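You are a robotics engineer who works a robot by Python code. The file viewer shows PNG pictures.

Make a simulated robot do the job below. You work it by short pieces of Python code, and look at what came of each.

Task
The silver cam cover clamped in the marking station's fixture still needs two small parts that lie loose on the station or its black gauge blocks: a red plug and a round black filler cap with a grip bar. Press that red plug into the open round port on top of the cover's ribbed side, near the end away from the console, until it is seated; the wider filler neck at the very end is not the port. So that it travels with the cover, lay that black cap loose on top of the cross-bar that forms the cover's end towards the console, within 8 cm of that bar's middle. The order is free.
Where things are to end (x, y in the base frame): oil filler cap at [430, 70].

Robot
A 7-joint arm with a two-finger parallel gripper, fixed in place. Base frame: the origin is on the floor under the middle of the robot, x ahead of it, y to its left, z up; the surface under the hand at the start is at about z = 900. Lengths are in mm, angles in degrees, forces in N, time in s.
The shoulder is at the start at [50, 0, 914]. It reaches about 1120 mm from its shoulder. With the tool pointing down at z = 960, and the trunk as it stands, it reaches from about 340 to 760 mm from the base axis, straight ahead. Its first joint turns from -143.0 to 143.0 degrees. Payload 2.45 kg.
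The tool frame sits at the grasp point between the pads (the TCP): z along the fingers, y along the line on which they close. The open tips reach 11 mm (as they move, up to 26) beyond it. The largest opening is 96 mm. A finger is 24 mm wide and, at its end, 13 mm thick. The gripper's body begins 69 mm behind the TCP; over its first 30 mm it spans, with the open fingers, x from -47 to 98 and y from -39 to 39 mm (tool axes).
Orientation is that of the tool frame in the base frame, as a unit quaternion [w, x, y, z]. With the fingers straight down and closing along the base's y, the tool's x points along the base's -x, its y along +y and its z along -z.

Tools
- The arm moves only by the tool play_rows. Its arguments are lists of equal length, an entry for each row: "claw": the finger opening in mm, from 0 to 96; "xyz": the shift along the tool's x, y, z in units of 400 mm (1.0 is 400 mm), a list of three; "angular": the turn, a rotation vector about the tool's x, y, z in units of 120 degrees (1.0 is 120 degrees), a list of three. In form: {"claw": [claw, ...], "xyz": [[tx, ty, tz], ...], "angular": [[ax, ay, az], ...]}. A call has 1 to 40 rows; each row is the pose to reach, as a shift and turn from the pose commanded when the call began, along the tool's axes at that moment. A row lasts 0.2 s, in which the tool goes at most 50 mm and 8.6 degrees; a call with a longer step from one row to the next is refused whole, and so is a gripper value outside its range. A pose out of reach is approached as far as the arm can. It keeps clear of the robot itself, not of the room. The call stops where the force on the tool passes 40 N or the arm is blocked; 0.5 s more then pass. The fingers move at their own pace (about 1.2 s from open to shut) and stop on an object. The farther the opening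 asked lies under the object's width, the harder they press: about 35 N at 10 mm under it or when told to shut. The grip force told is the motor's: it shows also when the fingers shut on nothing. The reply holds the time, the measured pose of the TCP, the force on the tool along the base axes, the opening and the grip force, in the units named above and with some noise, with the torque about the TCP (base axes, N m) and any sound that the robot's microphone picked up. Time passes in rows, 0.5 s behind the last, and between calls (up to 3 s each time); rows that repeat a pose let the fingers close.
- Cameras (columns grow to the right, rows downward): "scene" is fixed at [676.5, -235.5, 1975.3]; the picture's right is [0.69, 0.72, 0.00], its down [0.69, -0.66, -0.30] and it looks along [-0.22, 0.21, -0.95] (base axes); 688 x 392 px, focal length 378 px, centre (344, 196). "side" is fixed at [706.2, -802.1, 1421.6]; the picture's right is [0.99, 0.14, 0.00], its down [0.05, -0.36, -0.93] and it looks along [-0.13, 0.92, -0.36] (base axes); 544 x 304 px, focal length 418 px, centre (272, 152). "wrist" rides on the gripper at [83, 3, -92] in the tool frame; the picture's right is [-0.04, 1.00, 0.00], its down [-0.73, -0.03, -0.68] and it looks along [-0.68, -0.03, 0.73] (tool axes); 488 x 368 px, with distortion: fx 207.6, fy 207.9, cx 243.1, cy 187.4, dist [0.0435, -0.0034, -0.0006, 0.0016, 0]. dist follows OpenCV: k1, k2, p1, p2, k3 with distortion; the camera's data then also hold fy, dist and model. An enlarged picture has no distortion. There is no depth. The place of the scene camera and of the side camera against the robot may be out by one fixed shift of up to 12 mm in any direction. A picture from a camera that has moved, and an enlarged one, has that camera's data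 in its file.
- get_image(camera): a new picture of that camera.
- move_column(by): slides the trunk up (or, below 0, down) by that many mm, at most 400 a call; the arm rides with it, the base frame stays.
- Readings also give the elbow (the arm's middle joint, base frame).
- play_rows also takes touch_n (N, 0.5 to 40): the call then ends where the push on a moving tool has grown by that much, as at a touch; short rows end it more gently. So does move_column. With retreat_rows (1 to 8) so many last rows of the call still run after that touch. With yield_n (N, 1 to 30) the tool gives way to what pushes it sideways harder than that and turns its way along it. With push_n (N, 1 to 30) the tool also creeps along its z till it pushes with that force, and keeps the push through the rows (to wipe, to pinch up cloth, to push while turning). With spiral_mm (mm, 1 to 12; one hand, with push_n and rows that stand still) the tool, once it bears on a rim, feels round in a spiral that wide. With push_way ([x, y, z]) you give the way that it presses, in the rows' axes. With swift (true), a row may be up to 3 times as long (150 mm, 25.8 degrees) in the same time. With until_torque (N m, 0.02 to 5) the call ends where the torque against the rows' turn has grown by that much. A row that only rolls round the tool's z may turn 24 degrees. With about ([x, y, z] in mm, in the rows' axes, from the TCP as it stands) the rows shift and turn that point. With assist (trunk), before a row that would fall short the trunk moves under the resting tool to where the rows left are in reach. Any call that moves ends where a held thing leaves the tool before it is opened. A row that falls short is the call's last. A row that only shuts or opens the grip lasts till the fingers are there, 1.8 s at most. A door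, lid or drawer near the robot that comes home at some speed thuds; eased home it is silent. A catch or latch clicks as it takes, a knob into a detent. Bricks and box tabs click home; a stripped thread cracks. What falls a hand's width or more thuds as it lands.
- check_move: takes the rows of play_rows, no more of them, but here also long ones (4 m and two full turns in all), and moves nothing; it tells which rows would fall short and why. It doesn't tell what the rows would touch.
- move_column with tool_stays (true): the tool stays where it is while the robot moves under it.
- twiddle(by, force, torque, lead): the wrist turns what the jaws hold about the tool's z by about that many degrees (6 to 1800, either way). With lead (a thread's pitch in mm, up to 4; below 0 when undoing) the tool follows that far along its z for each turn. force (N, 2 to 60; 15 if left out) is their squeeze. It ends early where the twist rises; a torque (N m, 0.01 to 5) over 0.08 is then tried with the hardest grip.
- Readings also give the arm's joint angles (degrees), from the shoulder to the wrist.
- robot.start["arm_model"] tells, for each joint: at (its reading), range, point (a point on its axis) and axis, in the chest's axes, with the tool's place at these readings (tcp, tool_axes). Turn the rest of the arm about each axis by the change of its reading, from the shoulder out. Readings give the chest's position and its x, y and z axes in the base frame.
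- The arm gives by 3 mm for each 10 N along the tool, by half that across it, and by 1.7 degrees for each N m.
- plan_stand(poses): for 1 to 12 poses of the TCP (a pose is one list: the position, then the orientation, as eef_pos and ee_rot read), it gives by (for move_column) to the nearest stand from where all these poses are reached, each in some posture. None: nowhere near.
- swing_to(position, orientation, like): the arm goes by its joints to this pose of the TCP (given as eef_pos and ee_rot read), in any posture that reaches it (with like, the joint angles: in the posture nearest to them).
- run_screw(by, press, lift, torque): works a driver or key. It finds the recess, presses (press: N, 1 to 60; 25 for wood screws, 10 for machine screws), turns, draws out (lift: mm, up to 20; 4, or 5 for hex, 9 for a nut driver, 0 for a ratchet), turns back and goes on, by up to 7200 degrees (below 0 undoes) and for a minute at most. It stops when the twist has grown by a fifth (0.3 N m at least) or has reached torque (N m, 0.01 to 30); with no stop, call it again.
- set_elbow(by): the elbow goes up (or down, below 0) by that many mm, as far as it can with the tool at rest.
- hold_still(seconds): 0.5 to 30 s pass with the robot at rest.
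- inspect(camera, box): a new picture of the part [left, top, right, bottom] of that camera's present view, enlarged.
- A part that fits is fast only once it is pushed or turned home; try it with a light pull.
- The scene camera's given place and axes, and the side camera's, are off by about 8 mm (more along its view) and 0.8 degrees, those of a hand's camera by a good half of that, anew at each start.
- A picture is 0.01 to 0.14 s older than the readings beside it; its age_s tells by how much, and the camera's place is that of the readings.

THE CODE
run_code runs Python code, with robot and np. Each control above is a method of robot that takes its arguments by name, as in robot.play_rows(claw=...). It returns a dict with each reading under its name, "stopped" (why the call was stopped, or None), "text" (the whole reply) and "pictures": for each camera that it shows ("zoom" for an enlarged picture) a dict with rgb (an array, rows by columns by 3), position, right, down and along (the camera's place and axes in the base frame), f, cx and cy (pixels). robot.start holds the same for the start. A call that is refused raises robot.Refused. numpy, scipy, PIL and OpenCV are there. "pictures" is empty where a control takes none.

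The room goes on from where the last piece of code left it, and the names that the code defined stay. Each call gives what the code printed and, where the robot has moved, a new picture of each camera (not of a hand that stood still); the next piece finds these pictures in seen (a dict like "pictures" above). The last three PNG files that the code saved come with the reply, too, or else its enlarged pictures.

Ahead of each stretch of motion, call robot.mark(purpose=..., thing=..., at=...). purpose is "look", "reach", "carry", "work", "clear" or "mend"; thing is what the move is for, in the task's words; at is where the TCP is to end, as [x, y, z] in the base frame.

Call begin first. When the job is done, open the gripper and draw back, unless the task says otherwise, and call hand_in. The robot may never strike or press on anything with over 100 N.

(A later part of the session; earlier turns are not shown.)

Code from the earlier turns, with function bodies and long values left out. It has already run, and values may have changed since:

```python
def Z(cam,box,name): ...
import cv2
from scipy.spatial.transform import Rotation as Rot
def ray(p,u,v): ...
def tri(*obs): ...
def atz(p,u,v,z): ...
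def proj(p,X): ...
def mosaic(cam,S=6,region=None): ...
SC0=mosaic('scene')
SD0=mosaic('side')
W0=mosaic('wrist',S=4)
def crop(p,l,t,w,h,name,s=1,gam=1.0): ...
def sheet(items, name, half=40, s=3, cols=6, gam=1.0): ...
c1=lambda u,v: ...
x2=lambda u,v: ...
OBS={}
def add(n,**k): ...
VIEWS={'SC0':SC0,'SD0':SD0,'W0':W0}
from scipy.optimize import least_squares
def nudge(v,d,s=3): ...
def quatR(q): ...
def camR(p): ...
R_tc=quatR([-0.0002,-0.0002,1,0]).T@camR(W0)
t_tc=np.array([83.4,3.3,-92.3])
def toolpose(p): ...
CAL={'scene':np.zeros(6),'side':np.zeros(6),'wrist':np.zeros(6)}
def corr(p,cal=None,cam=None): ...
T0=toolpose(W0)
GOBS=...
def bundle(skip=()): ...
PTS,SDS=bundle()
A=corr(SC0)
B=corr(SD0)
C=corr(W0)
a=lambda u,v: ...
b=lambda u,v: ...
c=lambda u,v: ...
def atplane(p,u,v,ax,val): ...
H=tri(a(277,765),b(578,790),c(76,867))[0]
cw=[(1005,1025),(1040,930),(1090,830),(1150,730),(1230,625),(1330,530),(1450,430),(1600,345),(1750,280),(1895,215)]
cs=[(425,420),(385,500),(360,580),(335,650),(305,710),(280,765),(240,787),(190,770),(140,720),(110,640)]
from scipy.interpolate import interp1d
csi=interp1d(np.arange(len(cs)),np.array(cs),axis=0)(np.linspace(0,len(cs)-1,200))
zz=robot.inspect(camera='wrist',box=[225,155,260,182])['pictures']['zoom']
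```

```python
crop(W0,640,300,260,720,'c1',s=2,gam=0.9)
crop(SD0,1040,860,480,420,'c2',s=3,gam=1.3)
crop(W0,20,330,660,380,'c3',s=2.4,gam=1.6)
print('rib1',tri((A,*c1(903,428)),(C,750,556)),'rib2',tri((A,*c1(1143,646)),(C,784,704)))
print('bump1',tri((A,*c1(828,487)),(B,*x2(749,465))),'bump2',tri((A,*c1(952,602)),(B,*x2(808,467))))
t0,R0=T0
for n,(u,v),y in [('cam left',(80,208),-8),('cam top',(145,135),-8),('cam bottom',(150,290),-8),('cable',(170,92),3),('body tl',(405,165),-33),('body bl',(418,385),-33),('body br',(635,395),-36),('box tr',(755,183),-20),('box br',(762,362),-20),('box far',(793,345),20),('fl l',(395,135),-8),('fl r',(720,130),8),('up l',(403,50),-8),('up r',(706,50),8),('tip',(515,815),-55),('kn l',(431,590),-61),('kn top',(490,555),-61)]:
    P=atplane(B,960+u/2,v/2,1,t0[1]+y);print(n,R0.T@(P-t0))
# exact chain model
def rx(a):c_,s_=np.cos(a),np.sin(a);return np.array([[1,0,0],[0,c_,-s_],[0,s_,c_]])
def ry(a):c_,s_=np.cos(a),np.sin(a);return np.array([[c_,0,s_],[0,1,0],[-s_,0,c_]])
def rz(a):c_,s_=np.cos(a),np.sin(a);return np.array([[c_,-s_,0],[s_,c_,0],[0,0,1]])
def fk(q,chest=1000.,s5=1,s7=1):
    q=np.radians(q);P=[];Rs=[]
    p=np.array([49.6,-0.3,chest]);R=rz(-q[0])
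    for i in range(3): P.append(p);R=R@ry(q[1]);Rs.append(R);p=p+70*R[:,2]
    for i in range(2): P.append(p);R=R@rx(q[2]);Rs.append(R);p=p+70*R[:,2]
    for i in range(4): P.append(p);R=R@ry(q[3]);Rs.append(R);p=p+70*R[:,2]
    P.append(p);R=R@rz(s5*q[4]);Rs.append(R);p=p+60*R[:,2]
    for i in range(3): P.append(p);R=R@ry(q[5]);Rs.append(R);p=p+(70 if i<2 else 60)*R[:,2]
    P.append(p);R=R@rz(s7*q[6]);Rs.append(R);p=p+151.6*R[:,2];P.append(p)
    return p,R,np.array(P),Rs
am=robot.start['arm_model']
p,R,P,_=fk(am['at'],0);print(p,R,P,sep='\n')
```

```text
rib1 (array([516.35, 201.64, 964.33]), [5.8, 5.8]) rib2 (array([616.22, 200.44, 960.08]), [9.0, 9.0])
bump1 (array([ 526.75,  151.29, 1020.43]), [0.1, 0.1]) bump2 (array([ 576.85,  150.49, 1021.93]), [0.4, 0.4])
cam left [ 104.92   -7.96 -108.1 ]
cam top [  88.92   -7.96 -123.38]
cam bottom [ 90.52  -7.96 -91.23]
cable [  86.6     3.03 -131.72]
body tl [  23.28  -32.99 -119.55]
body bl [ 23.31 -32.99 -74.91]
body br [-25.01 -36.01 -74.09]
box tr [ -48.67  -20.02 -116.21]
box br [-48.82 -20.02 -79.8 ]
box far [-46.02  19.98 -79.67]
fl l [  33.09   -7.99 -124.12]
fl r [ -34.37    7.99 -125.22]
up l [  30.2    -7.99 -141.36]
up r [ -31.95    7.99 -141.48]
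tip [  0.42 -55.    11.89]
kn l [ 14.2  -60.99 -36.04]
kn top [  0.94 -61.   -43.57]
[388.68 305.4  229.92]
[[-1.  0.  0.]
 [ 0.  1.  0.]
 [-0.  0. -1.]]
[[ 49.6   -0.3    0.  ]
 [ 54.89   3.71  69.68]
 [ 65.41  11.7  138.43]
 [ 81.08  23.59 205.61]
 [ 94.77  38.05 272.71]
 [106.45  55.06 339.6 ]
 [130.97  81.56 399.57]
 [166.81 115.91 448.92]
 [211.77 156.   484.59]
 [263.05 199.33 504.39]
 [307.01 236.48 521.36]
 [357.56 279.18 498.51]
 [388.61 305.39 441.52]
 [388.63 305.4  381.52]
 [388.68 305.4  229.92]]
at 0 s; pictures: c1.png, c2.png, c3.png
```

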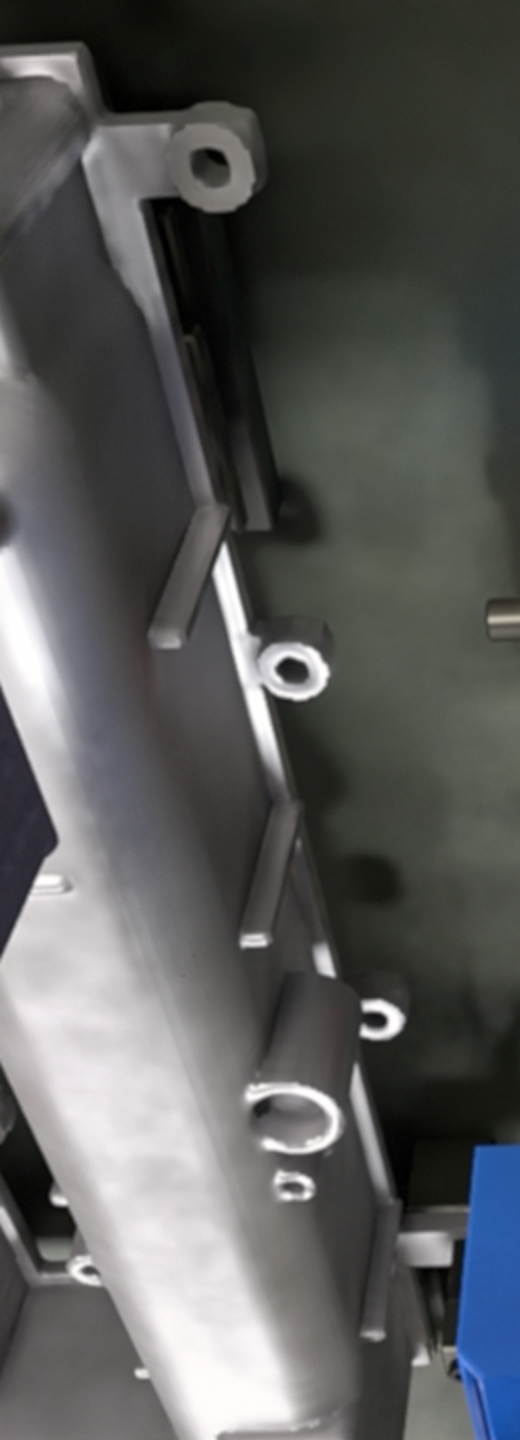

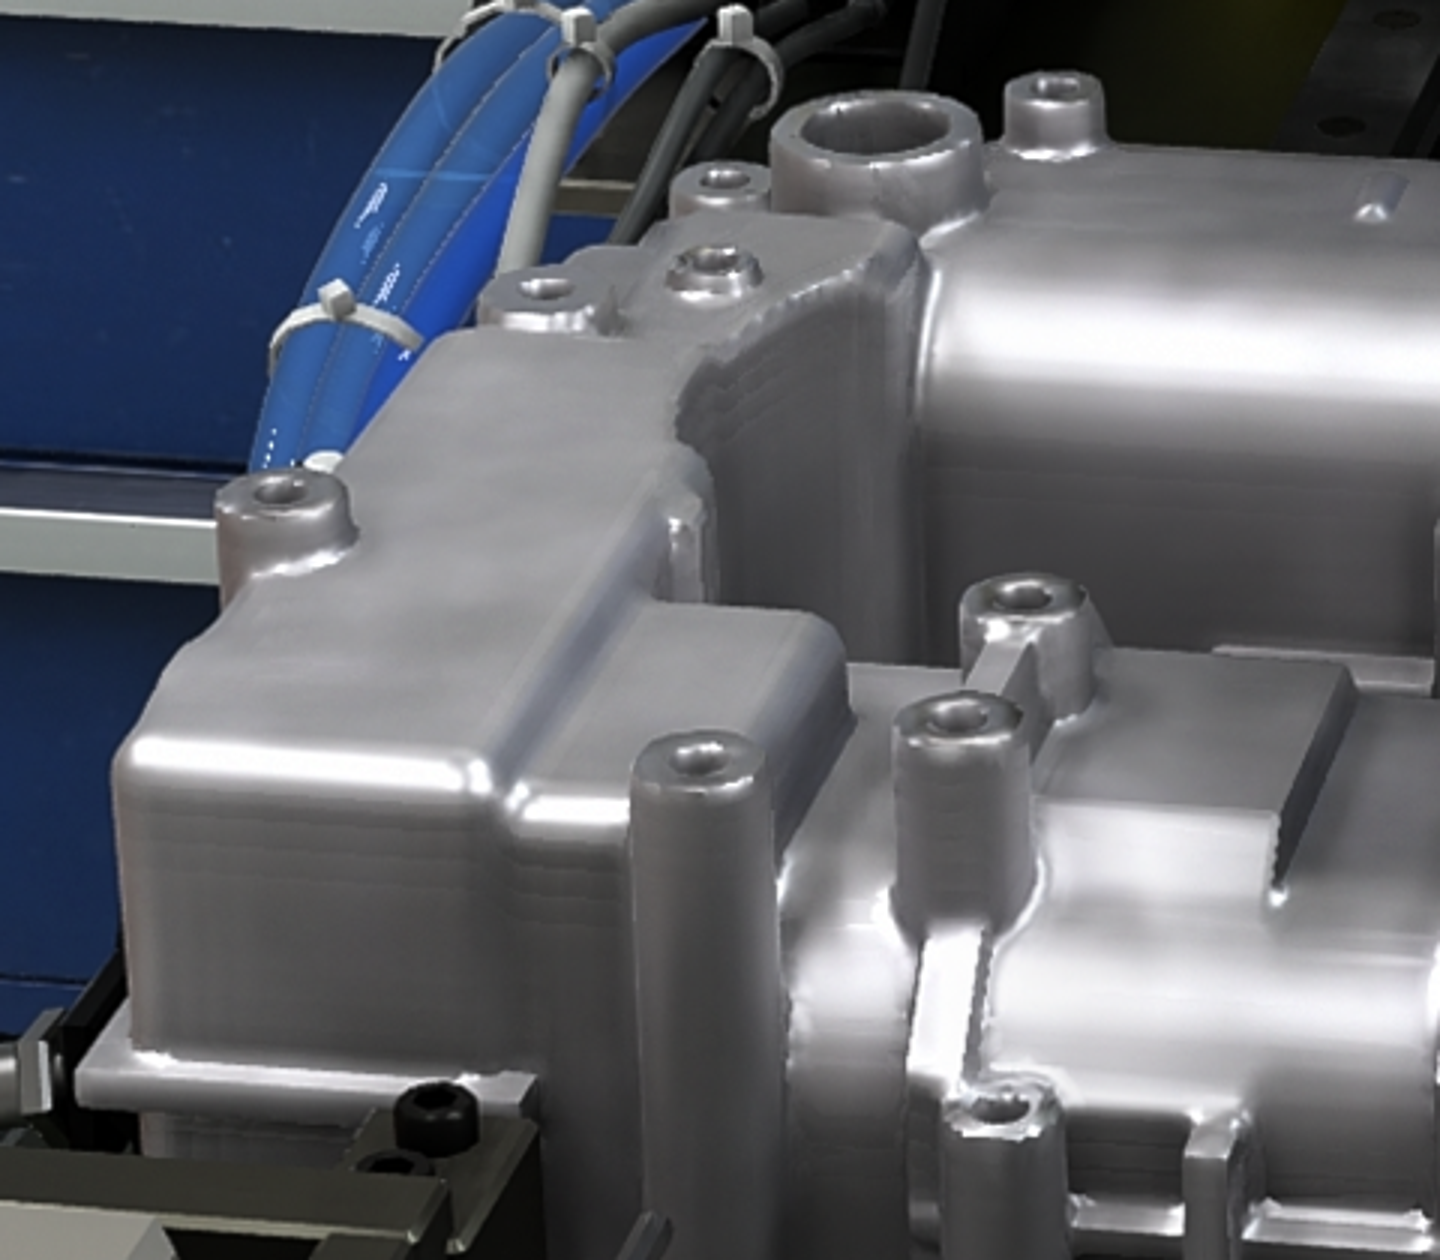

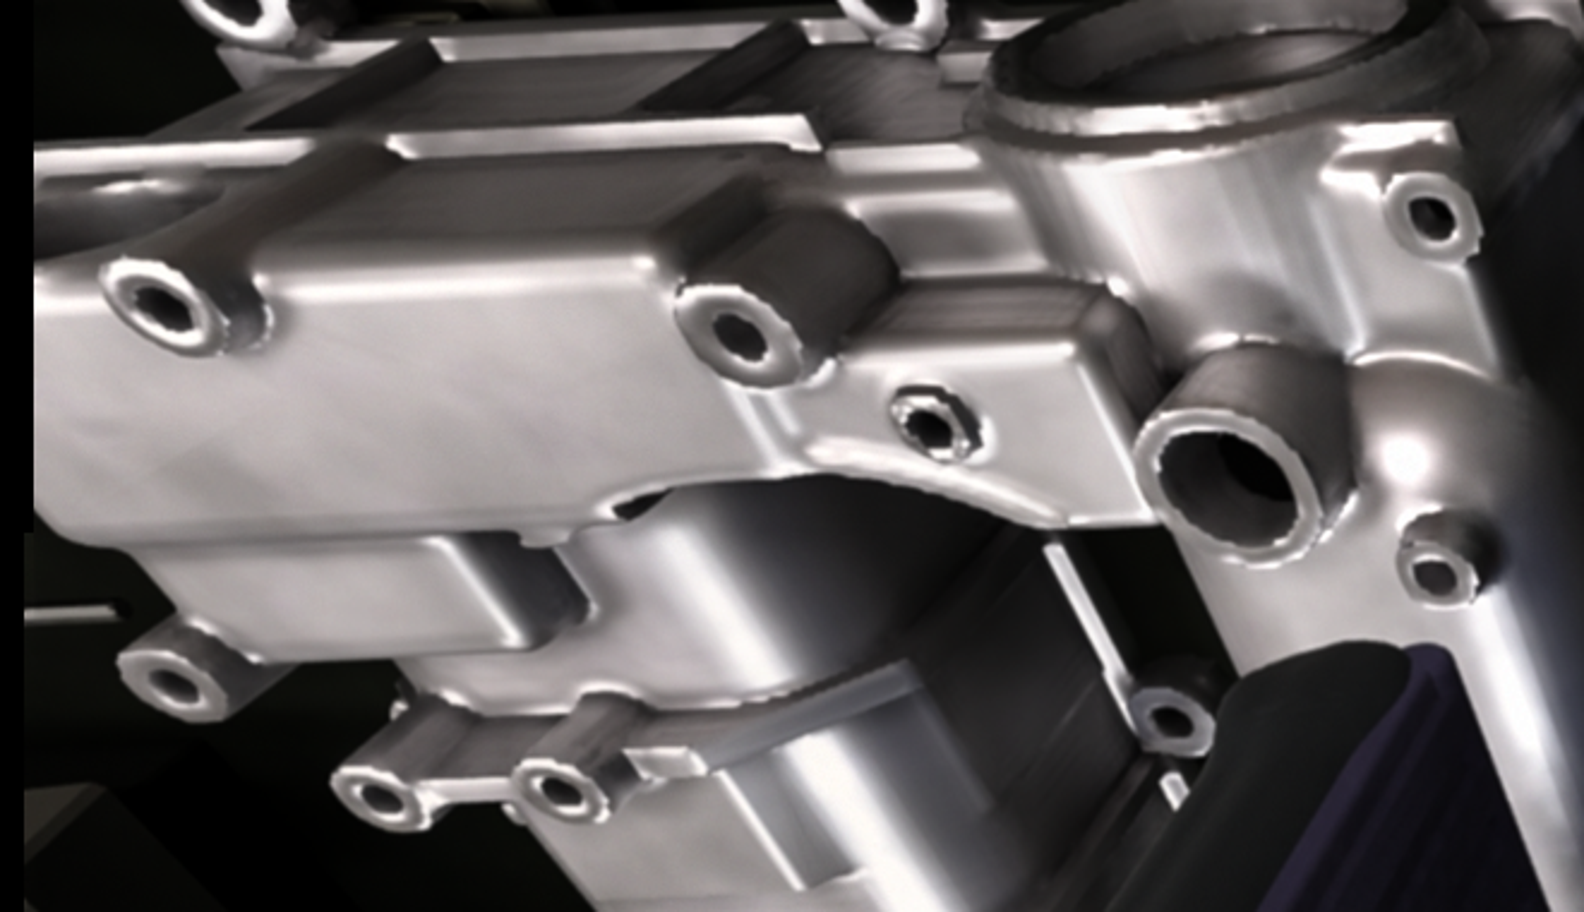

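```python
print('upper box corner',tri(a(385,668),b(611,592)))
print('rib tops',tri((A,*c1(903,428)),(C,731,620)),tri((A,*c1(1143,646)),(C,775,770)))
print('sport',tri((A,*c1(1300,765)),(C,787,859),(B,*x2(937,464))))
print('clamp1',tri((A,*x2(1684,566)),(B,*x2(1108,392))))
BOX={'plate':([330,-600,800],[1400,900,899]),
'cover':([410,-80,900],[925,198,990]),'coverTop':([410,-65,900],[925,172,1023]),'coverRib':([410,-65,900],[925,125,1042]),'coverEnd':([415,-65,900],[486,183,1036]),
'ears':([425,190,900],[900,222,950]),'neck':([860,-10,900],[930,180,1060]),
'sport':([668,165,900],[722,201,1023]),
'stop':([506,285,899],[579,306,951]),'stoppad':([506,300,899],[579,335,937]),'rail2':([594,318,899],[618,900,914]),'rail1':([438,318,899],[475,900,914]),
'hood':([571,264,1114],[723,427,1172]),'hoodup':([578,237,1168],[711,420,1284]),'laser':([583,220,1284],[702,700,1500]),'plate2':([565,247,1267],[585,600,1390]),'shelf':([435,257,1269],[566,420,1299]),'shelf2':([548,257,1269],[566,600,1390]),
'carriage':([415,470,899],[640,700,1290]),'clamp1':([765,195,899],[850,480,1035]),
'g4':([580,-340,899],[690,-150,1034]),'g3':([760,-340,899],[875,-130,1034]),'clamp2':([405,-420,899],[470,-80,1045]),'g4arm':([470,-190,960],[680,-150,1025])}
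cab=[(521,313,1207),(510,324,1186),(498,340,1159),(485,362,1130),(468,391,1099),(451,427,1071),(425,464,1057),(401,502,1055)]
CAPS={'pin':((562,256,939),(562,286,939),8),'conn':((526,312,1211),(580,312,1211),10),'tube':((470,153,985),(870,153,985),39),
'el1':((646,240,1212),(646,215,1212),26),'el2':((646,215,1212),(660,190,1212),26),'el3':((660,190,1212),(700,172,1212),27),'el4':((700,172,1212),(730,163,1212),32),'hose':((730,163,1212),(900,120,1120),28)}
for i in range(len(cab)-1): CAPS['cable%d'%i]=(cab[i],cab[i+1],4)
def envd(P):
    out=[]
    lo=np.array([v[0] for v in BOX.values()],float);hi=np.array([v[1] for v in BOX.values()],float)
    d=np.maximum(lo[None]-P[:,None],P[:,None]-hi[None]);db=np.linalg.norm(np.maximum(d,0),axis=2)+np.minimum(d.max(2),0)
    a_=np.array([v[0] for v in CAPS.values()],float);b_=np.array([v[1] for v in CAPS.values()],float);r_=np.array([v[2] for v in CAPS.values()])
    ab=b_-a_;t=np.clip(((P[:,None]-a_[None])*ab[None]).sum(2)/(ab*ab).sum(1),0,1)
    dc=np.linalg.norm(P[:,None]-a_[None]-t[...,None]*ab[None],axis=2)-r_
    return np.hstack([db,dc])
def boxpts(lo,hi,step=12):
    g=[np.linspace(l,h,max(2,int(np.ceil((h-l)/step))+1)) for l,h in zip(lo,hi)]
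    P=np.array(np.meshgrid(*g)).reshape(3,-1).T
    m=((P==np.array(lo))|(P==np.array(hi))).sum(1)>=2
    return P[m]
def hand(op):
    ky=op/2+13;kz=-75+np.sqrt(54**2-(ky-23.6)**2);parts={}
    parts['body']=(boxpts([-25,-39,-120],[25,39,-70]),0)
    parts['box']=(boxpts([-48,-21,-117],[-25,21,-79]),0)
    cb=boxpts([-12,-16,-12],[12,16,12])@ry(np.radians(43)).T+[90,4,-107]
    parts['cam']=(np.vstack([cb,[[86,3,-131],[60,3,-133],[60,3,-112],[45,3,-116]]]),1)
    parts['flange']=(np.array([[0,0,-125.],[0,0,-140],[0,0,-155]]),35)
    f=[]
    for s in(1,-1):
        f.append(boxpts([-12,op/2,kz],[12,op/2+13,kz+47])*[1,s,1]);f.append(boxpts([-14.5,ky-9,kz-9],[14.5,ky+9,kz+9])*[1,s,1])
        for t in(.3,.6): f.append(np.array([[x,s*(ky*(1-t)+23.6*t+8),kz*(1-t)-75*t] for x in(-12,12)]))
    parts['fing']=(np.vstack(f),0)
    return np.vstack([v[0] for v in parts.values()]),np.concatenate([[v[1]]*len(v[0]) for v in parts.values()]),sum([[k]*len(v[0]) for k,v in parts.items()],[])
ENV=lambda:list(BOX)+list(CAPS)
def handclear(p,R,op,ignore=('plate',),top=3):
    H,r,nm=hand(op);D=envd(H@R.T+p)-r[:,None];en=ENV();res={}
    for j,e in enumerate(en):
        if e in ignore: continue
        i=D[:,j].argmin();res[(nm[i],e)]=round(float(D[i,j]))
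    return sorted(res.items(),key=lambda kv:kv[1])[:top]
RW=42
def armpts(q,chest):
    p,R,P,_=fk(q,chest);pts=[];rr=[]
    for i in range(3,13):
        for t in(0,.33,.66): pts.append(P[i]*(1-t)+P[i+1]*t);rr.append(RW if i>=9 else 52)
    return np.array(pts),np.array(rr)
def armclear(q,chest):
    pts,rr=armpts(q,chest);D=envd(pts)-rr[:,None];i,j=np.unravel_index(D.argmin(),D.shape)
    return round(float(D[i,j])),round(3+i/3,1),ENV()[j]
LIM=np.array(am['range']);GAIN=np.array([1,3,2,4,1,3,1.])
def ik(p,R,q0,chest=1000.,q3=None,w=0.02):
    q0=np.clip(np.array(q0,float),LIM[:,0]+.01,LIM[:,1]-.01)
    def f(q):
        pp,RR,_,_=fk(q,chest)
        return np.r_[pp-p,300*Rot.from_matrix(RR@R.T).as_rotvec(),w*(q-q0),0 if q3 is None else (q[2]-q3)]
    s=least_squares(f,q0,bounds=(LIM[:,0],LIM[:,1]));return s.x,float(np.linalg.norm(s.fun[:6]))
def ori(phi,th):
    ph,t=np.radians([phi,th]);h=np.array([np.cos(ph),np.sin(ph),0]);up=np.array([0,0,1.])
    z=np.sin(t)*h-np.cos(t)*up;x=np.cos(t)*h+np.sin(t)*up
    return np.array([x,np.cross(z,x),z]).T
PLUG=np.array([631,299.6,909.])
def grasp_pose(phi,th,back=2.5,gap=1.5):
    R=ori(phi,th);h=np.array([np.cos(np.radians(phi)),np.sin(np.radians(phi)),0])
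    return PLUG-back*h+[0,0,gap]-R@np.array([-12,0,25.5]),R
for phi in(90,75,60,0):
  for th in(24,28,32,36):
    p,R=grasp_pose(phi,th);print(phi,th,p,handclear(p,R,24))
    for ch in(1000,):
      o=[]
      for q3 in(-20,-10,0,10,20):
        q,e=ik(p,R,[-20,15,q3,18,20,15,120],ch,q3)
        if e<1:o.append((q.round().astype(int).tolist(),armclear(q,ch)))
      for x in o:print('    ',ch,x)
```

```text
upper box corner (array([ 578.61,  278.18, 1166.96]), [0.7, 0.7])
rib tops (array([525.77, 191.86, 997.24]), [0.4, 0.4]) (array([624.14, 192.21, 997.12]), [0.5, 0.5])
sport (array([ 681.02,  190.51, 1014.06]), [0.6, 0.6, 0.8])
clamp1 (array([ 837.36,  372.64, 1026.07]), [0.5, 0.5])
90 24 [631.   297.69 938.68] [(('fing', 'rail2'), 6), (('flange', 'hood'), 10), (('box', 'sport'), 17)]
     1000 ([8, 16, -20, 14, 53, 22, 94], (-12, np.float64(11.0), 'el2'))
     1000 ([-5, 16, -10, 16, 41, 21, 93], (-14, np.float64(11.0), 'el2'))
     1000 ([-17, 16, 0, 16, 27, 20, 95], (-14, np.float64(11.0), 'el2'))
     1000 ([-29, 16, 10, 16, 12, 20, 98], (-13, np.float64(11.0), 'el2'))
     1000 ([-43, 16, 20, 14, -2, 21, 101], (-12, np.float64(11.0), 'el2'))
90 28 [631.   295.72 938.65] [(('fing', 'rail2'), 7), (('box', 'cover'), 14), (('box', 'sport'), 16)]
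     1000 ([9, 16, -20, 15, 59, 22, 89], (-2, np.float64(11.0), 'el3'))
     1000 ([-4, 16, -10, 17, 46, 21, 88], (-4, np.float64(11.0), 'el3'))
     1000 ([-15, 16, 0, 17, 32, 20, 90], (-4, np.float64(11.0), 'el3'))
     1000 ([-27, 16, 10, 17, 17, 20, 93], (-4, np.float64(11.0), 'el3'))
     1000 ([-40, 16, 20, 15, 2, 21, 97], (-2, np.float64(11.0), 'el3'))
90 32 [631.   293.76 938.48] [(('box', 'cover'), 7), (('box', 'tube'), 8), (('body', 'sport'), 9)]
     1000 ([11, 15, -20, 16, 64, 22, 83], (9, np.float64(11.0), 'el3'))
     1000 ([-2, 16, -10, 17, 52, 20, 82], (7, np.float64(11.0), 'el3'))
     1000 ([-14, 16, 0, 18, 37, 19, 84], (7, np.float64(11.0), 'el3'))
     1000 ([-25, 16, 10, 17, 22, 19, 88], (8, np.float64(11.0), 'el3'))
     1000 ([-38, 16, 20, 16, 7, 20, 92], (10, np.float64(11.0), 'el3'))
90 36 [631.   291.82 938.18] [(('box', 'tube'), -2), (('box', 'cover'), -1), (('body', 'sport'), 0)]
     1000 ([12, 15, -20, 16, 69, 22, 78], (15, np.float64(12.7), 'coverTop'))
     1000 ([-1, 16, -10, 18, 57, 21, 77], (15, np.float64(12.7), 'coverTop'))
     1000 ([-12, 16, 0, 18, 43, 19, 79], (15, np.float64(12.7), 'coverTop'))
     1000 ([-23, 16, 10, 18, 27, 19, 83], (15, np.float64(12.7), 'coverTop'))
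     1000 ([-35, 16, 20, 16, 12, 20, 87], (15, np.float64(12.7), 'coverTop'))
75 24 [630.51 297.76 938.68] [(('fing', 'rail2'), 4), (('flange', 'hood'), 8), (('fing', 'stop'), 13)]
     1000 ([5, 14, -20, 17, 57, 19, 104], (-7, np.float64(11.7), 'hoodup'))
     1000 ([-7, 15, -10, 18, 43, 18, 104], (-7, np.float64(11.7), 'hoodup'))
     1000 ([-19, 15, 0, 19, 26, 17, 108], (-7, np.float64(11.7), 'hoodup'))
     1000 ([-30, 15, 10, 18, 9, 16, 114], (-6, np.float64(11.7), 'hoodup'))
     1000 ([-42, 14, 20, 17, -8, 17, 119], (-5, np.float64(11.7), 'hoodup'))
75 28 [630.   295.86 938.65] [(('fing', 'rail2'), 4), (('box', 'cover'), 12), (('fing', 'stop'), 12)]
     1000 ([5, 14, -20, 18, 64, 19, 96], (9, np.float64(11.7), 'hoodup'))
     1000 ([-6, 14, -10, 19, 50, 17, 97], (10, np.float64(11.7), 'hoodup'))
     1000 ([-17, 15, 0, 20, 33, 16, 101], (10, np.float64(12.7), 'hood'))
     1000 ([-28, 14, 10, 19, 15, 15, 108], (10, np.float64(12.7), 'hood'))
     1000 ([-39, 14, 20, 18, -4, 16, 114], (10, np.float64(12.7), 'hood'))
75 32 [629.49 293.96 938.48] [(('fing', 'rail2'), 5), (('box', 'cover'), 6), (('box', 'tube'), 6)]
     1000 ([6, 13, -20, 19, 72, 18, 88], (23, np.float64(12.7), 'hood'))
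     1000 ([-5, 14, -10, 20, 58, 16, 89], (23, np.float64(12.7), 'hood'))
     1000 ([-15, 14, 0, 21, 41, 15, 93], (23, np.float64(12.7), 'hood'))
     1000 ([-25, 14, 10, 20, 21, 14, 100], (23, np.float64(12.7), 'hood'))
     1000 ([-37, 14, 20, 19, 1, 15, 109], (23, np.float64(12.7), 'hood'))
75 36 [628.99 292.08 938.18] [(('box', 'tube'), -3), (('box', 'cover'), -1), (('fing', 'rail2'), 6)]
     1000 ([6, 13, -20, 20, 79, 19, 81], (17, np.float64(12.7), 'coverTop'))
     1000 ([-4, 14, -10, 21, 65, 16, 80], (17, np.float64(12.7), 'coverTop'))
     1000 ([-14, 14, 0, 22, 49, 14, 84], (17, np.float64(12.7), 'coverTop'))
     1000 ([-23, 14, 10, 21, 29, 13, 92], (17, np.float64(12.7), 'coverTop'))
     1000 ([-34, 14, 20, 20, 8, 13, 102], (17, np.float64(12.7), 'coverTop'))
60 24 [630.05 297.95 938.68] [(('fing', 'rail2'), 1), (('flange', 'hood'), 5), (('fing', 'stop'), 11)]
     1000 ([1, 13, -20, 19, 59, 17, 116], (-15, np.float64(11.7), 'hoodup'))
     1000 ([-10, 14, -10, 20, 43, 15, 118], (-15, np.float64(11.7), 'hoodup'))
     1000 ([-21, 14, 0, 20, 24, 13, 125], (-15, np.float64(11.7), 'hoodup'))
     1000 ([-31, 14, 10, 20, 3, 13, 133], (-14, np.float64(11.7), 'hoodup'))
     1000 ([-42, 13, 20, 19, -17, 14, 141], (-13, np.float64(11.7), 'hoodup'))
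60 28 [629.06 296.24 938.65] [(('fing', 'rail2'), 2), (('fing', 'stop'), 9), (('fing', 'stoppad'), 13)]
     1000 ([1, 12, -20, 20, 68, 16, 106], (1, np.float64(11.7), 'hoodup'))
     1000 ([-10, 13, -10, 21, 52, 13, 108], (1, np.float64(11.7), 'hoodup'))
     1000 ([-19, 13, 0, 22, 32, 12, 116], (1, np.float64(11.7), 'hoodup'))
     1000 ([-29, 13, 10, 21, 9, 11, 127], (2, np.float64(11.7), 'hoodup'))
     1000 ([-40, 13, 20, 20, -15, 12, 138], (2, np.float64(12.7), 'hood'))
60 32 [628.08 294.55 938.48] [(('fing', 'rail2'), 2), (('box', 'cover'), 8), (('fing', 'stop'), 8)]
     1000 ([1, 12, -20, 22, 78, 15, 96], (15, np.float64(12.7), 'hood'))
     1000 ([-9, 13, -10, 23, 63, 13, 97], (15, np.float64(12.7), 'hood'))
     1000 ([-18, 13, 0, 23, 43, 10, 104], (15, np.float64(12.7), 'hood'))
     1000 ([-27, 13, 10, 23, 17, 9, 118], (15, np.float64(12.7), 'hood'))
     1000 ([-37, 12, 20, 22, -10, 10, 133], (15, np.float64(12.7), 'hood'))
60 36 [627.11 292.86 938.18] [(('box', 'cover'), 1), (('box', 'tube'), 2), (('fing', 'rail2'), 3)]
     1000 ([0, 12, -20, 23, 88, 15, 86], (22, np.float64(12.7), 'coverTop'))
     1000 ([-8, 12, -10, 24, 74, 12, 85], (22, np.float64(12.7), 'coverTop'))
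     1000 ([-17, 13, 0, 24, 56, 10, 91], (22, np.float64(12.7), 'coverTop'))
     1000 ([-25, 13, 10, 24, 29, 8, 105], (22, np.float64(12.7), 'coverTop'))
     1000 ([-34, 12, 20, 23, -4, 8, 125], (22, np.float64(12.7), 'coverTop'))
0 24 [629.09 299.6  938.68] [(('flange', 'hood'), -1), (('fing', 'rail2'), 9), (('fing', 'stop'), 26)]
0 28 [627.12 299.6  938.65] [(('flange', 'hood'), 7), (('fing', 'rail2'), 8), (('fing', 'stop'), 23)]
0 32 [625.16 299.6  938.48] [(('fing', 'rail2'), 8), (('flange', 'hood'), 17), (('fing', 'stop'), 19)]
     1000 ([-44, 12, 10, 23, 116, -11, 79], (-10, np.float64(9.7), 'shelf'))
0 36 [623.22 299.6  938.18] [(('fing', 'rail2'), 7), (('fing', 'stop'), 15), (('cam', 'hood'), 18)]
     1000 ([-29, 12, -10, 25, 152, -6, 69], (9, np.float64(11.7), 'cable2'))
     1000 ([-36, 12, 0, 25, 122, -8, 86], (4, np.float64(9.3), 'shelf'))
     1000 ([-44, 12, 10, 25, 103, -11, 92], (2, np.float64(9.3), 'shelf'))
     1000 ([-53, 11, 20, 24, 89, -14, 91], (8, np.float64(9.7), 'shelf'))
at 0 s; pictures: none, as the robot has not moved
```

```python
print('elbow screw low',tri(a(497,745),b(759,543)))
print('flange centre',atplane(*b(860,457),1,275))
print('clamp start',tri(a(580,1108),b(1068,488)),'clamp end',tri(a(675,1232),b(1200,493)))
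print('hose',[tri((A,*x2(*p_)),(B,*x2(*q_))) for p_,q_ in [((1620,700),(1130,340)),((1720,830),(1270,435)),((1860,960),(1460,500))]])
print('laser top',atplane(*a(790,107),1,221.5),atplane(*a(1225,452),1,221.5))
def overlay(p,name,l,t,w,h,s=1,extra=()):
    im=p['rgb'].copy()
    for k,(lo,hi) in BOX.items():
        if k=='plate':continue
        V=np.array([[x,y,z] for x in(lo[0],hi[0]) for y in(lo[1],hi[1]) for z in(lo[2],hi[2])],float)
        for i in range(8):
            for j in range(i):
                if bin(i^j).count('1')==1 and min((V[[i,j]]-p['position'])@p['along'])>20: cv2.line(im,tuple(proj(p,V[i]).astype(int)),tuple(proj(p,V[j]).astype(int)),(0,255,0),1)
    for k,(a_,b_,r_) in CAPS.items():
        for t_ in(0,.5,1):
            P=np.array(a_)*(1-t_)+np.array(b_)*t_;d=(P-p['position'])@p['along']
            if d>20: cv2.circle(im,tuple(proj(p,P).astype(int)),int(r_*p['f']/d),(255,255,0),1)
    for P,r_ in extra:
        d=(P-p['position'])@p['along']
        if d>20: cv2.circle(im,tuple(proj(p,P).astype(int)),max(1,int(r_*p['f']/d)),(255,0,255),1)
    crop(dict(rgb=im),l,t,w,h,name,s=s)
BOX['hoodup']=([578,277,1168],[711,420,1284]);BOX['gplate']=([583,240,1266],[711,420,1284])
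for k in('el1','el2','el3','el4'):CAPS.pop(k)
CAPS.update(el1=((644,277,1205),(646,245,1205),25),el2=((646,245,1205),(665,212,1206),26),el3=((665,212,1206),(700,195,1207),26),el4=((705,194,1208),(730,184,1208),33))
pts,rr=armpts(am['at'],1000);H_,hr,_=hand(96)
ex=list(zip(pts,rr))+list(zip(H_@R0.T+t0,hr))
overlay(A,'c1',1300,0,2400,1900,s=0.7,extra=ex);overlay(B,'c2',0,0,2700,1500,s=0.7,extra=ex)
```

```text
elbow screw low (array([ 618.16,  271.89, 1183.25]), [0.6, 0.6])
flange centre [ 644.99  275.   1206.69]
clamp start (array([ 700.45,  187.35, 1217.46]), [0.8, 0.8]) clamp end (array([ 734.84,  177.77, 1219.32]), [1.9, 1.9])
hose [(array([ 840.12,  184.49, 1133.81]), [10.9, 10.9]), (array([ 966.95,  197.55, 1057.06]), [17.3, 17.3]), (array([1129.48,  223.38,  998.4 ]), [13.5, 13.5])]
laser top [ 593.93  221.5  1474.37] [ 691.93  221.5  1472.22]
at 0 s; pictures: c1.png, c2.png
```

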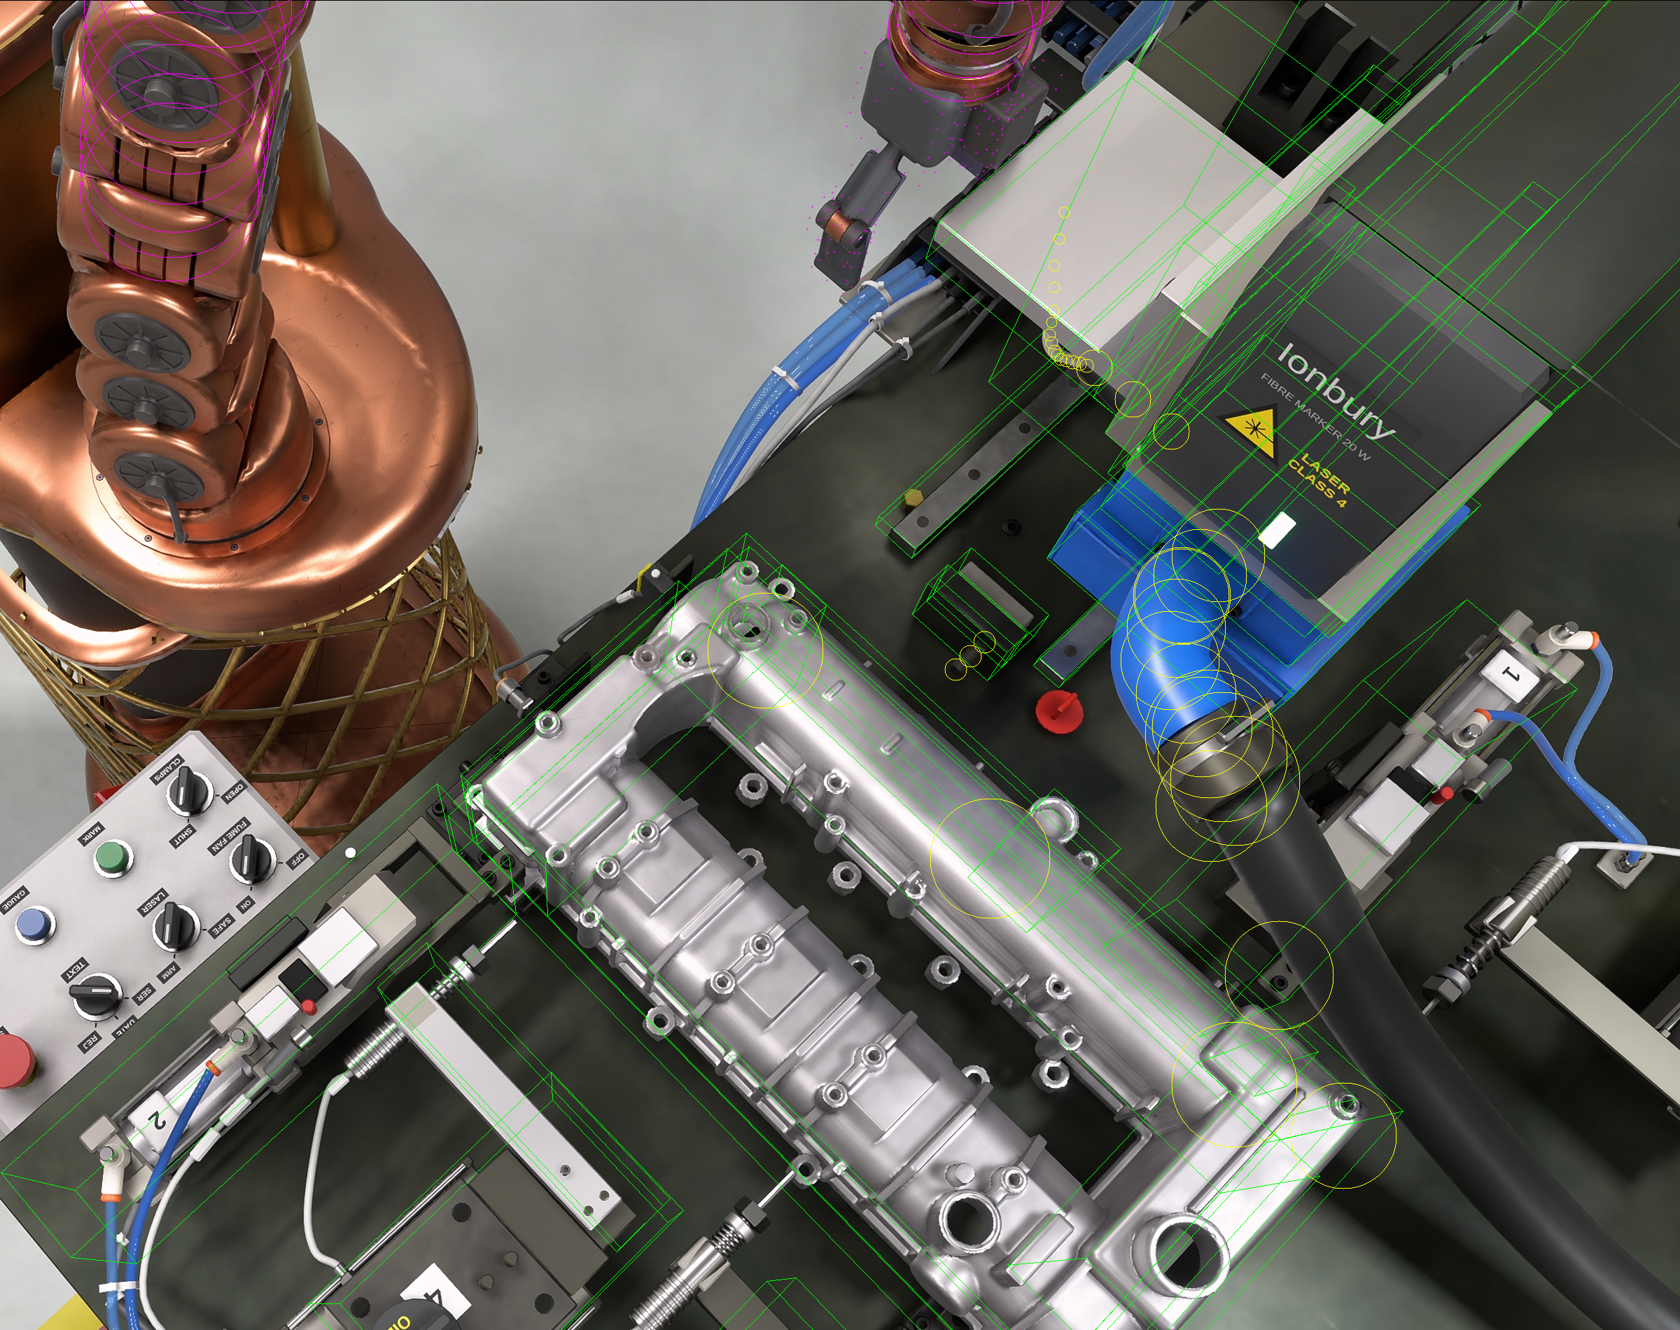

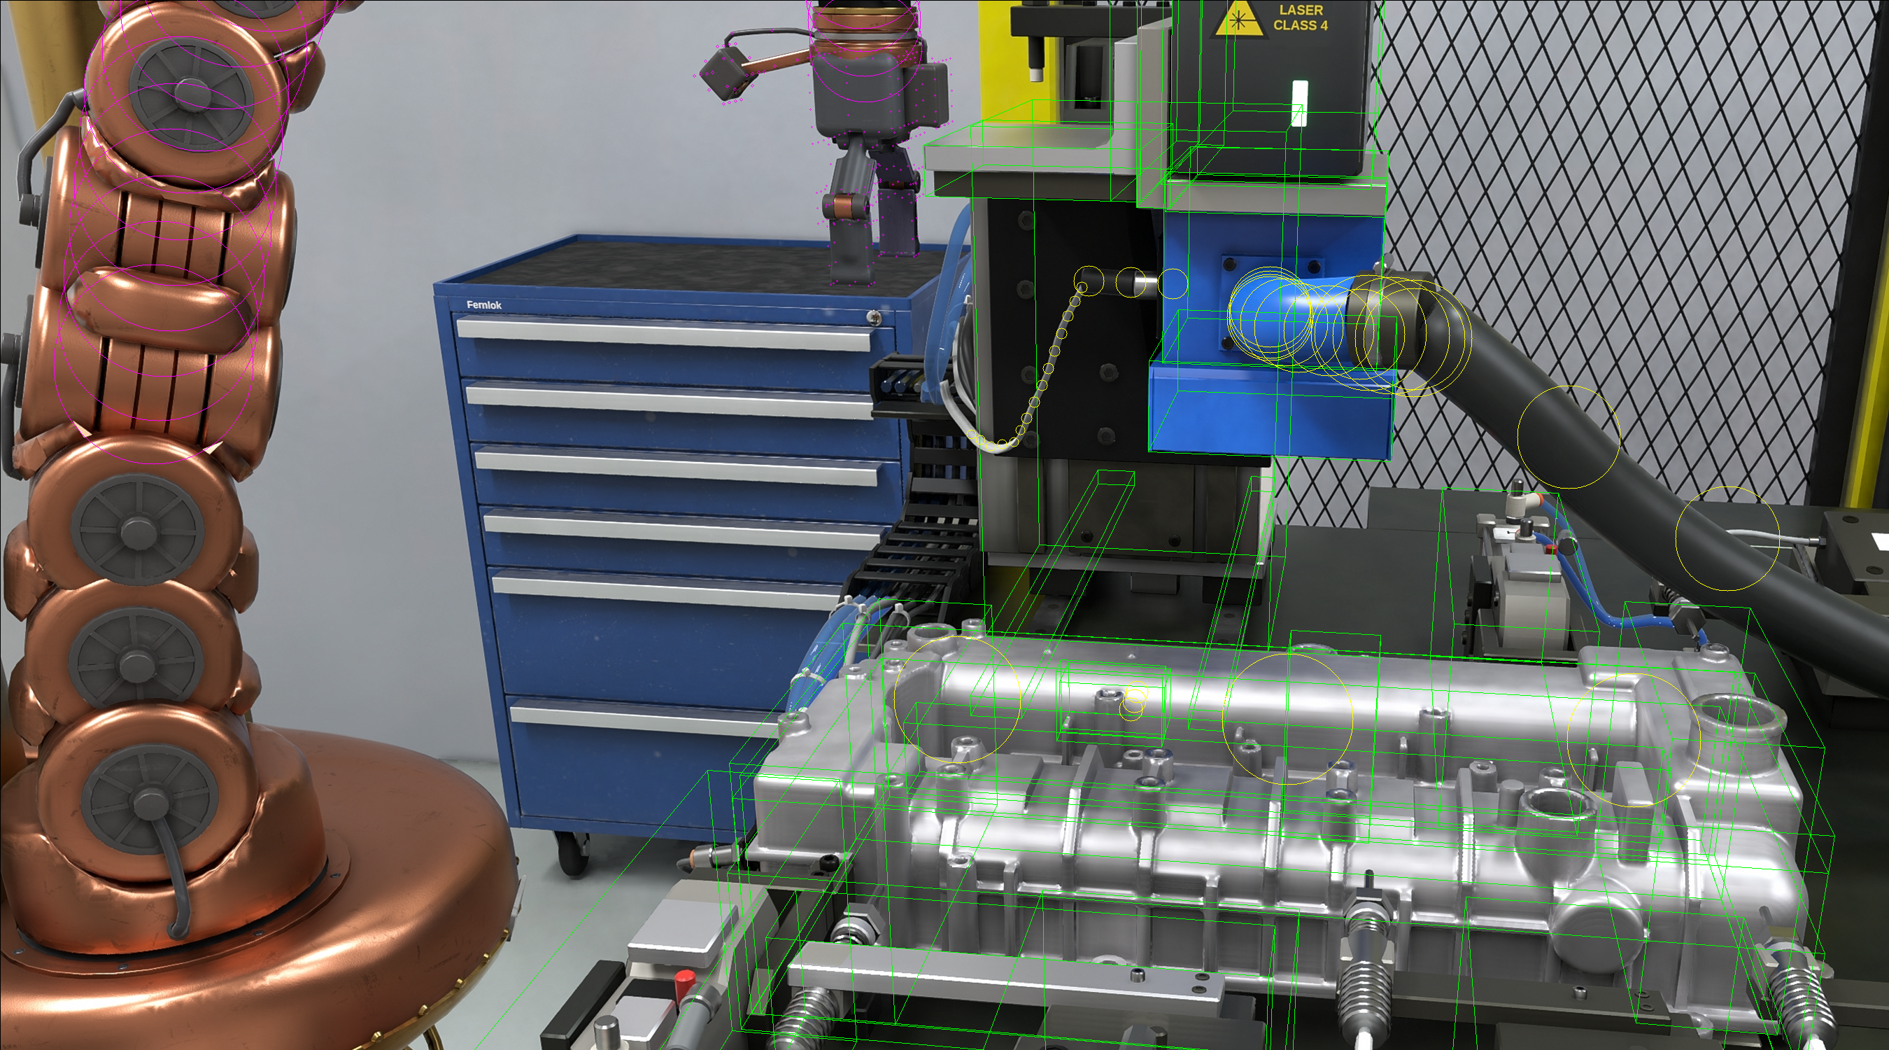

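```python
CAPS.update(el1=((644,277,1207),(645,235,1210),26),el2=((645,235,1210),(662,203,1214),27),el3=((662,203,1214),(698,187,1217),27),el4=((703,186,1217),(730,178,1219),33),hose=((735,178,1215),(900,170,1100),35))
def ori2(phi,th): return ori(phi,th)@rz(np.pi)
def grasp2(phi,th,back=2.0,gap=2.0):
    R=ori2(phi,th);h=np.array([np.cos(np.radians(phi)),np.sin(np.radians(phi)),0])
    return PLUG-back*h+[0,0,gap]-R@np.array([12,0,26.]),R
for phi in(0,5):
  for th in(38,42,46):
    p,R=grasp2(phi,th);print(phi,th,p,handclear(p,R,32,top=4))
    for ch in(1000,900):
      for q3 in(-20,-10,0,10):
        best=min((ik(p,R,[-30,10,q3,25,q5,q6,-q5+20],ch,q3) for q5,q6 in[(-50,10),(-90,10),(50,10)]),key=lambda r:r[1])
        q,e=best
        print('    ',ch,q.round().astype(int).tolist(),round(e,1),armclear(q,ch))
```

```text
0 38 [622.45 299.6  938.88] [(('fing', 'rail2'), 7), (('cam', 'stop'), 9), (('cam', 'stoppad'), 19), (('fing', 'pin'), 26)]
     1000 [-21, 11, -20, 24, 8, 5, 46] 0.0 (12, np.float64(11.7), 'cable2')
     1000 [-29, 12, -10, 25, -36, 6, 78] 0.0 (12, np.float64(11.7), 'cable2')
     1000 [-37, 12, 0, 25, -66, 8, 95] 0.0 (11, np.float64(9.3), 'shelf')
     1000 [-45, 12, 10, 25, -84, 11, 99] 0.0 (7, np.float64(9.3), 'shelf')
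     900 [-18, 9, -20, 22, 17, 10, 35] 0.0 (14, np.float64(11.7), 'cable2')
     900 [-28, 9, -10, 23, -14, 10, 52] 0.0 (14, np.float64(11.7), 'cable2')
     900 [-37, 9, 0, 23, -42, 11, 68] 0.0 (15, np.float64(11.7), 'cable2')
     900 [-46, 9, 10, 23, -64, 14, 76] 0.0 (15, np.float64(11.7), 'cable2')
0 42 [620.52 299.6  938.35] [(('fing', 'rail2'), 7), (('cam', 'stop'), 11), (('cam', 'stoppad'), 14), (('fing', 'pin'), 22)]
     1000 [-24, 11, -20, 26, -10, 4, 66] 0.0 (22, np.float64(11.7), 'cable2')
     1000 [-31, 12, -10, 26, -61, 5, 104] 0.0 (22, np.float64(11.7), 'cable2')
     1000 [-38, 12, 0, 27, -84, 8, 113] 0.0 (22, np.float64(11.7), 'cable2')
     1000 [-45, 12, 10, 26, -97, 11, 112] 0.0 (20, np.float64(9.3), 'shelf')
     900 [-21, 8, -20, 23, 12, 8, 41] 0.0 (24, np.float64(11.7), 'cable2')
     900 [-30, 9, -10, 24, -25, 8, 64] 0.0 (24, np.float64(11.7), 'cable2')
     900 [-38, 9, 0, 25, -55, 10, 81] 0.0 (24, np.float64(11.7), 'cable2')
     900 [-47, 9, 10, 24, -75, 13, 87] 0.0 (25, np.float64(11.7), 'cable2')
0 46 [618.63 299.6  937.69] [(('fing', 'rail2'), 6), (('fing', 'stop'), 9), (('cam', 'stoppad'), 13), (('fing', 'pin'), 18)]
     1000 [-26, 11, -20, 27, -48, 3, 106] 0.0 (32, np.float64(11.7), 'cable2')
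     1000 [-33, 12, -10, 27, -85, 6, 129] 0.0 (32, np.float64(11.7), 'cable2')
     1000 [-39, 12, 0, 28, -98, 9, 129] 0.0 (32, np.float64(11.7), 'cable2')
     1000 [-46, 12, 10, 27, -108, 13, 124] 0.0 (31, np.float64(8.7), 'shelf')
     900 [-23, 8, -20, 25, 2, 6, 51] 0.0 (33, np.float64(12.0), 'cable2')
     900 [-32, 9, -10, 26, -41, 7, 81] 0.0 (33, np.float64(12.0), 'cable2')
     900 [-39, 9, 0, 26, -69, 10, 96] 0.0 (33, np.float64(12.0), 'cable2')
     900 [-47, 8, 10, 26, -86, 13, 99] 0.0 (33, np.float64(12.0), 'cable2')
5 38 [622.48 298.85 938.88] [(('fing', 'rail2'), 7), (('cam', 'stop'), 9), (('fing', 'stoppad'), 18), (('fing', 'pin'), 28)]
     1000 [-20, 11, -20, 25, 26, 4, 24] 0.0 (22, np.float64(11.7), 'cable2')
     1000 [-28, 12, -10, 26, -34, 4, 71] 0.0 (18, np.float64(9.7), 'shelf')
     1000 [-35, 12, 0, 26, -70, 6, 94] 0.0 (10, np.float64(9.7), 'shelf')
     1000 [-43, 11, 10, 26, -87, 10, 97] 0.0 (11, np.float64(9.7), 'shelf')
     900 [-17, 8, -20, 23, 26, 9, 22] 0.0 (24, np.float64(11.7), 'cable2')
     900 [-27, 9, -10, 24, -8, 8, 42] 0.0 (24, np.float64(11.7), 'cable2')
     900 [-35, 9, 0, 24, -40, 10, 61] 0.0 (25, np.float64(11.7), 'cable2')
     900 [-44, 9, 10, 24, -64, 12, 71] 0.0 (25, np.float64(12.7), 'hood')
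5 42 [620.56 298.69 938.35] [(('fing', 'rail2'), 6), (('cam', 'stop'), 11), (('cam', 'stoppad'), 14), (('fing', 'pin'), 24)]
     1000 [-23, 11, -20, 26, 9, 2, 42] 0.1 (33, np.float64(11.7), 'cable2')
     1000 [-30, 11, -10, 27, -72, 3, 110] 0.0 (33, np.float64(11.7), 'cable2')
     1000 [-36, 12, 0, 27, -92, 7, 117] 0.0 (24, np.float64(9.3), 'shelf')
     1000 [-43, 11, 10, 27, -102, 10, 113] 0.0 (24, np.float64(9.3), 'shelf')
     900 [-19, 8, -20, 24, 24, 7, 24] 0.0 (35, np.float64(11.7), 'cable2')
     900 [-28, 9, -10, 25, -20, 6, 55] 0.0 (35, np.float64(11.7), 'cable2')
     900 [-36, 9, 0, 25, -55, 8, 76] 0.0 (35, np.float64(11.7), 'cable2')
     900 [-45, 8, 10, 25, -76, 12, 84] 0.0 (36, np.float64(12.0), 'cable2')
5 46 [618.68 298.52 937.69] [(('fing', 'rail2'), 5), (('fing', 'stop'), 11), (('fing', 'stoppad'), 12), (('fing', 'pin'), 20)]
     1000 [-25, 11, -20, 27, 78, -1, -25] 0.1 (44, np.float64(11.7), 'cable2')
     1000 [-32, 11, -10, 28, 76, -5, -36] 0.0 (44, np.float64(11.7), 'cable2')
     1000 [-37, 11, 0, 28, 71, -8, -45] 0.0 (37, np.float64(9.3), 'shelf')
     1000 [-43, 11, 10, 28, -115, 11, 126] 0.0 (35, np.float64(9.3), 'shelf')
     900 [-22, 8, -20, 26, 20, 5, 29] 0.0 (45, np.float64(12.0), 'cable2')
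     900 [-30, 8, -10, 26, -40, 5, 76] 0.0 (45, np.float64(12.0), 'cable2')
     900 [-38, 8, 0, 27, -72, 8, 95] 0.0 (45, np.float64(12.0), 'cable2')
     900 [-45, 8, 10, 26, -89, 12, 97] 0.0 (45, np.float64(12.0), 'cable2')
at 0 s; pictures: none, as the robot has not moved
```

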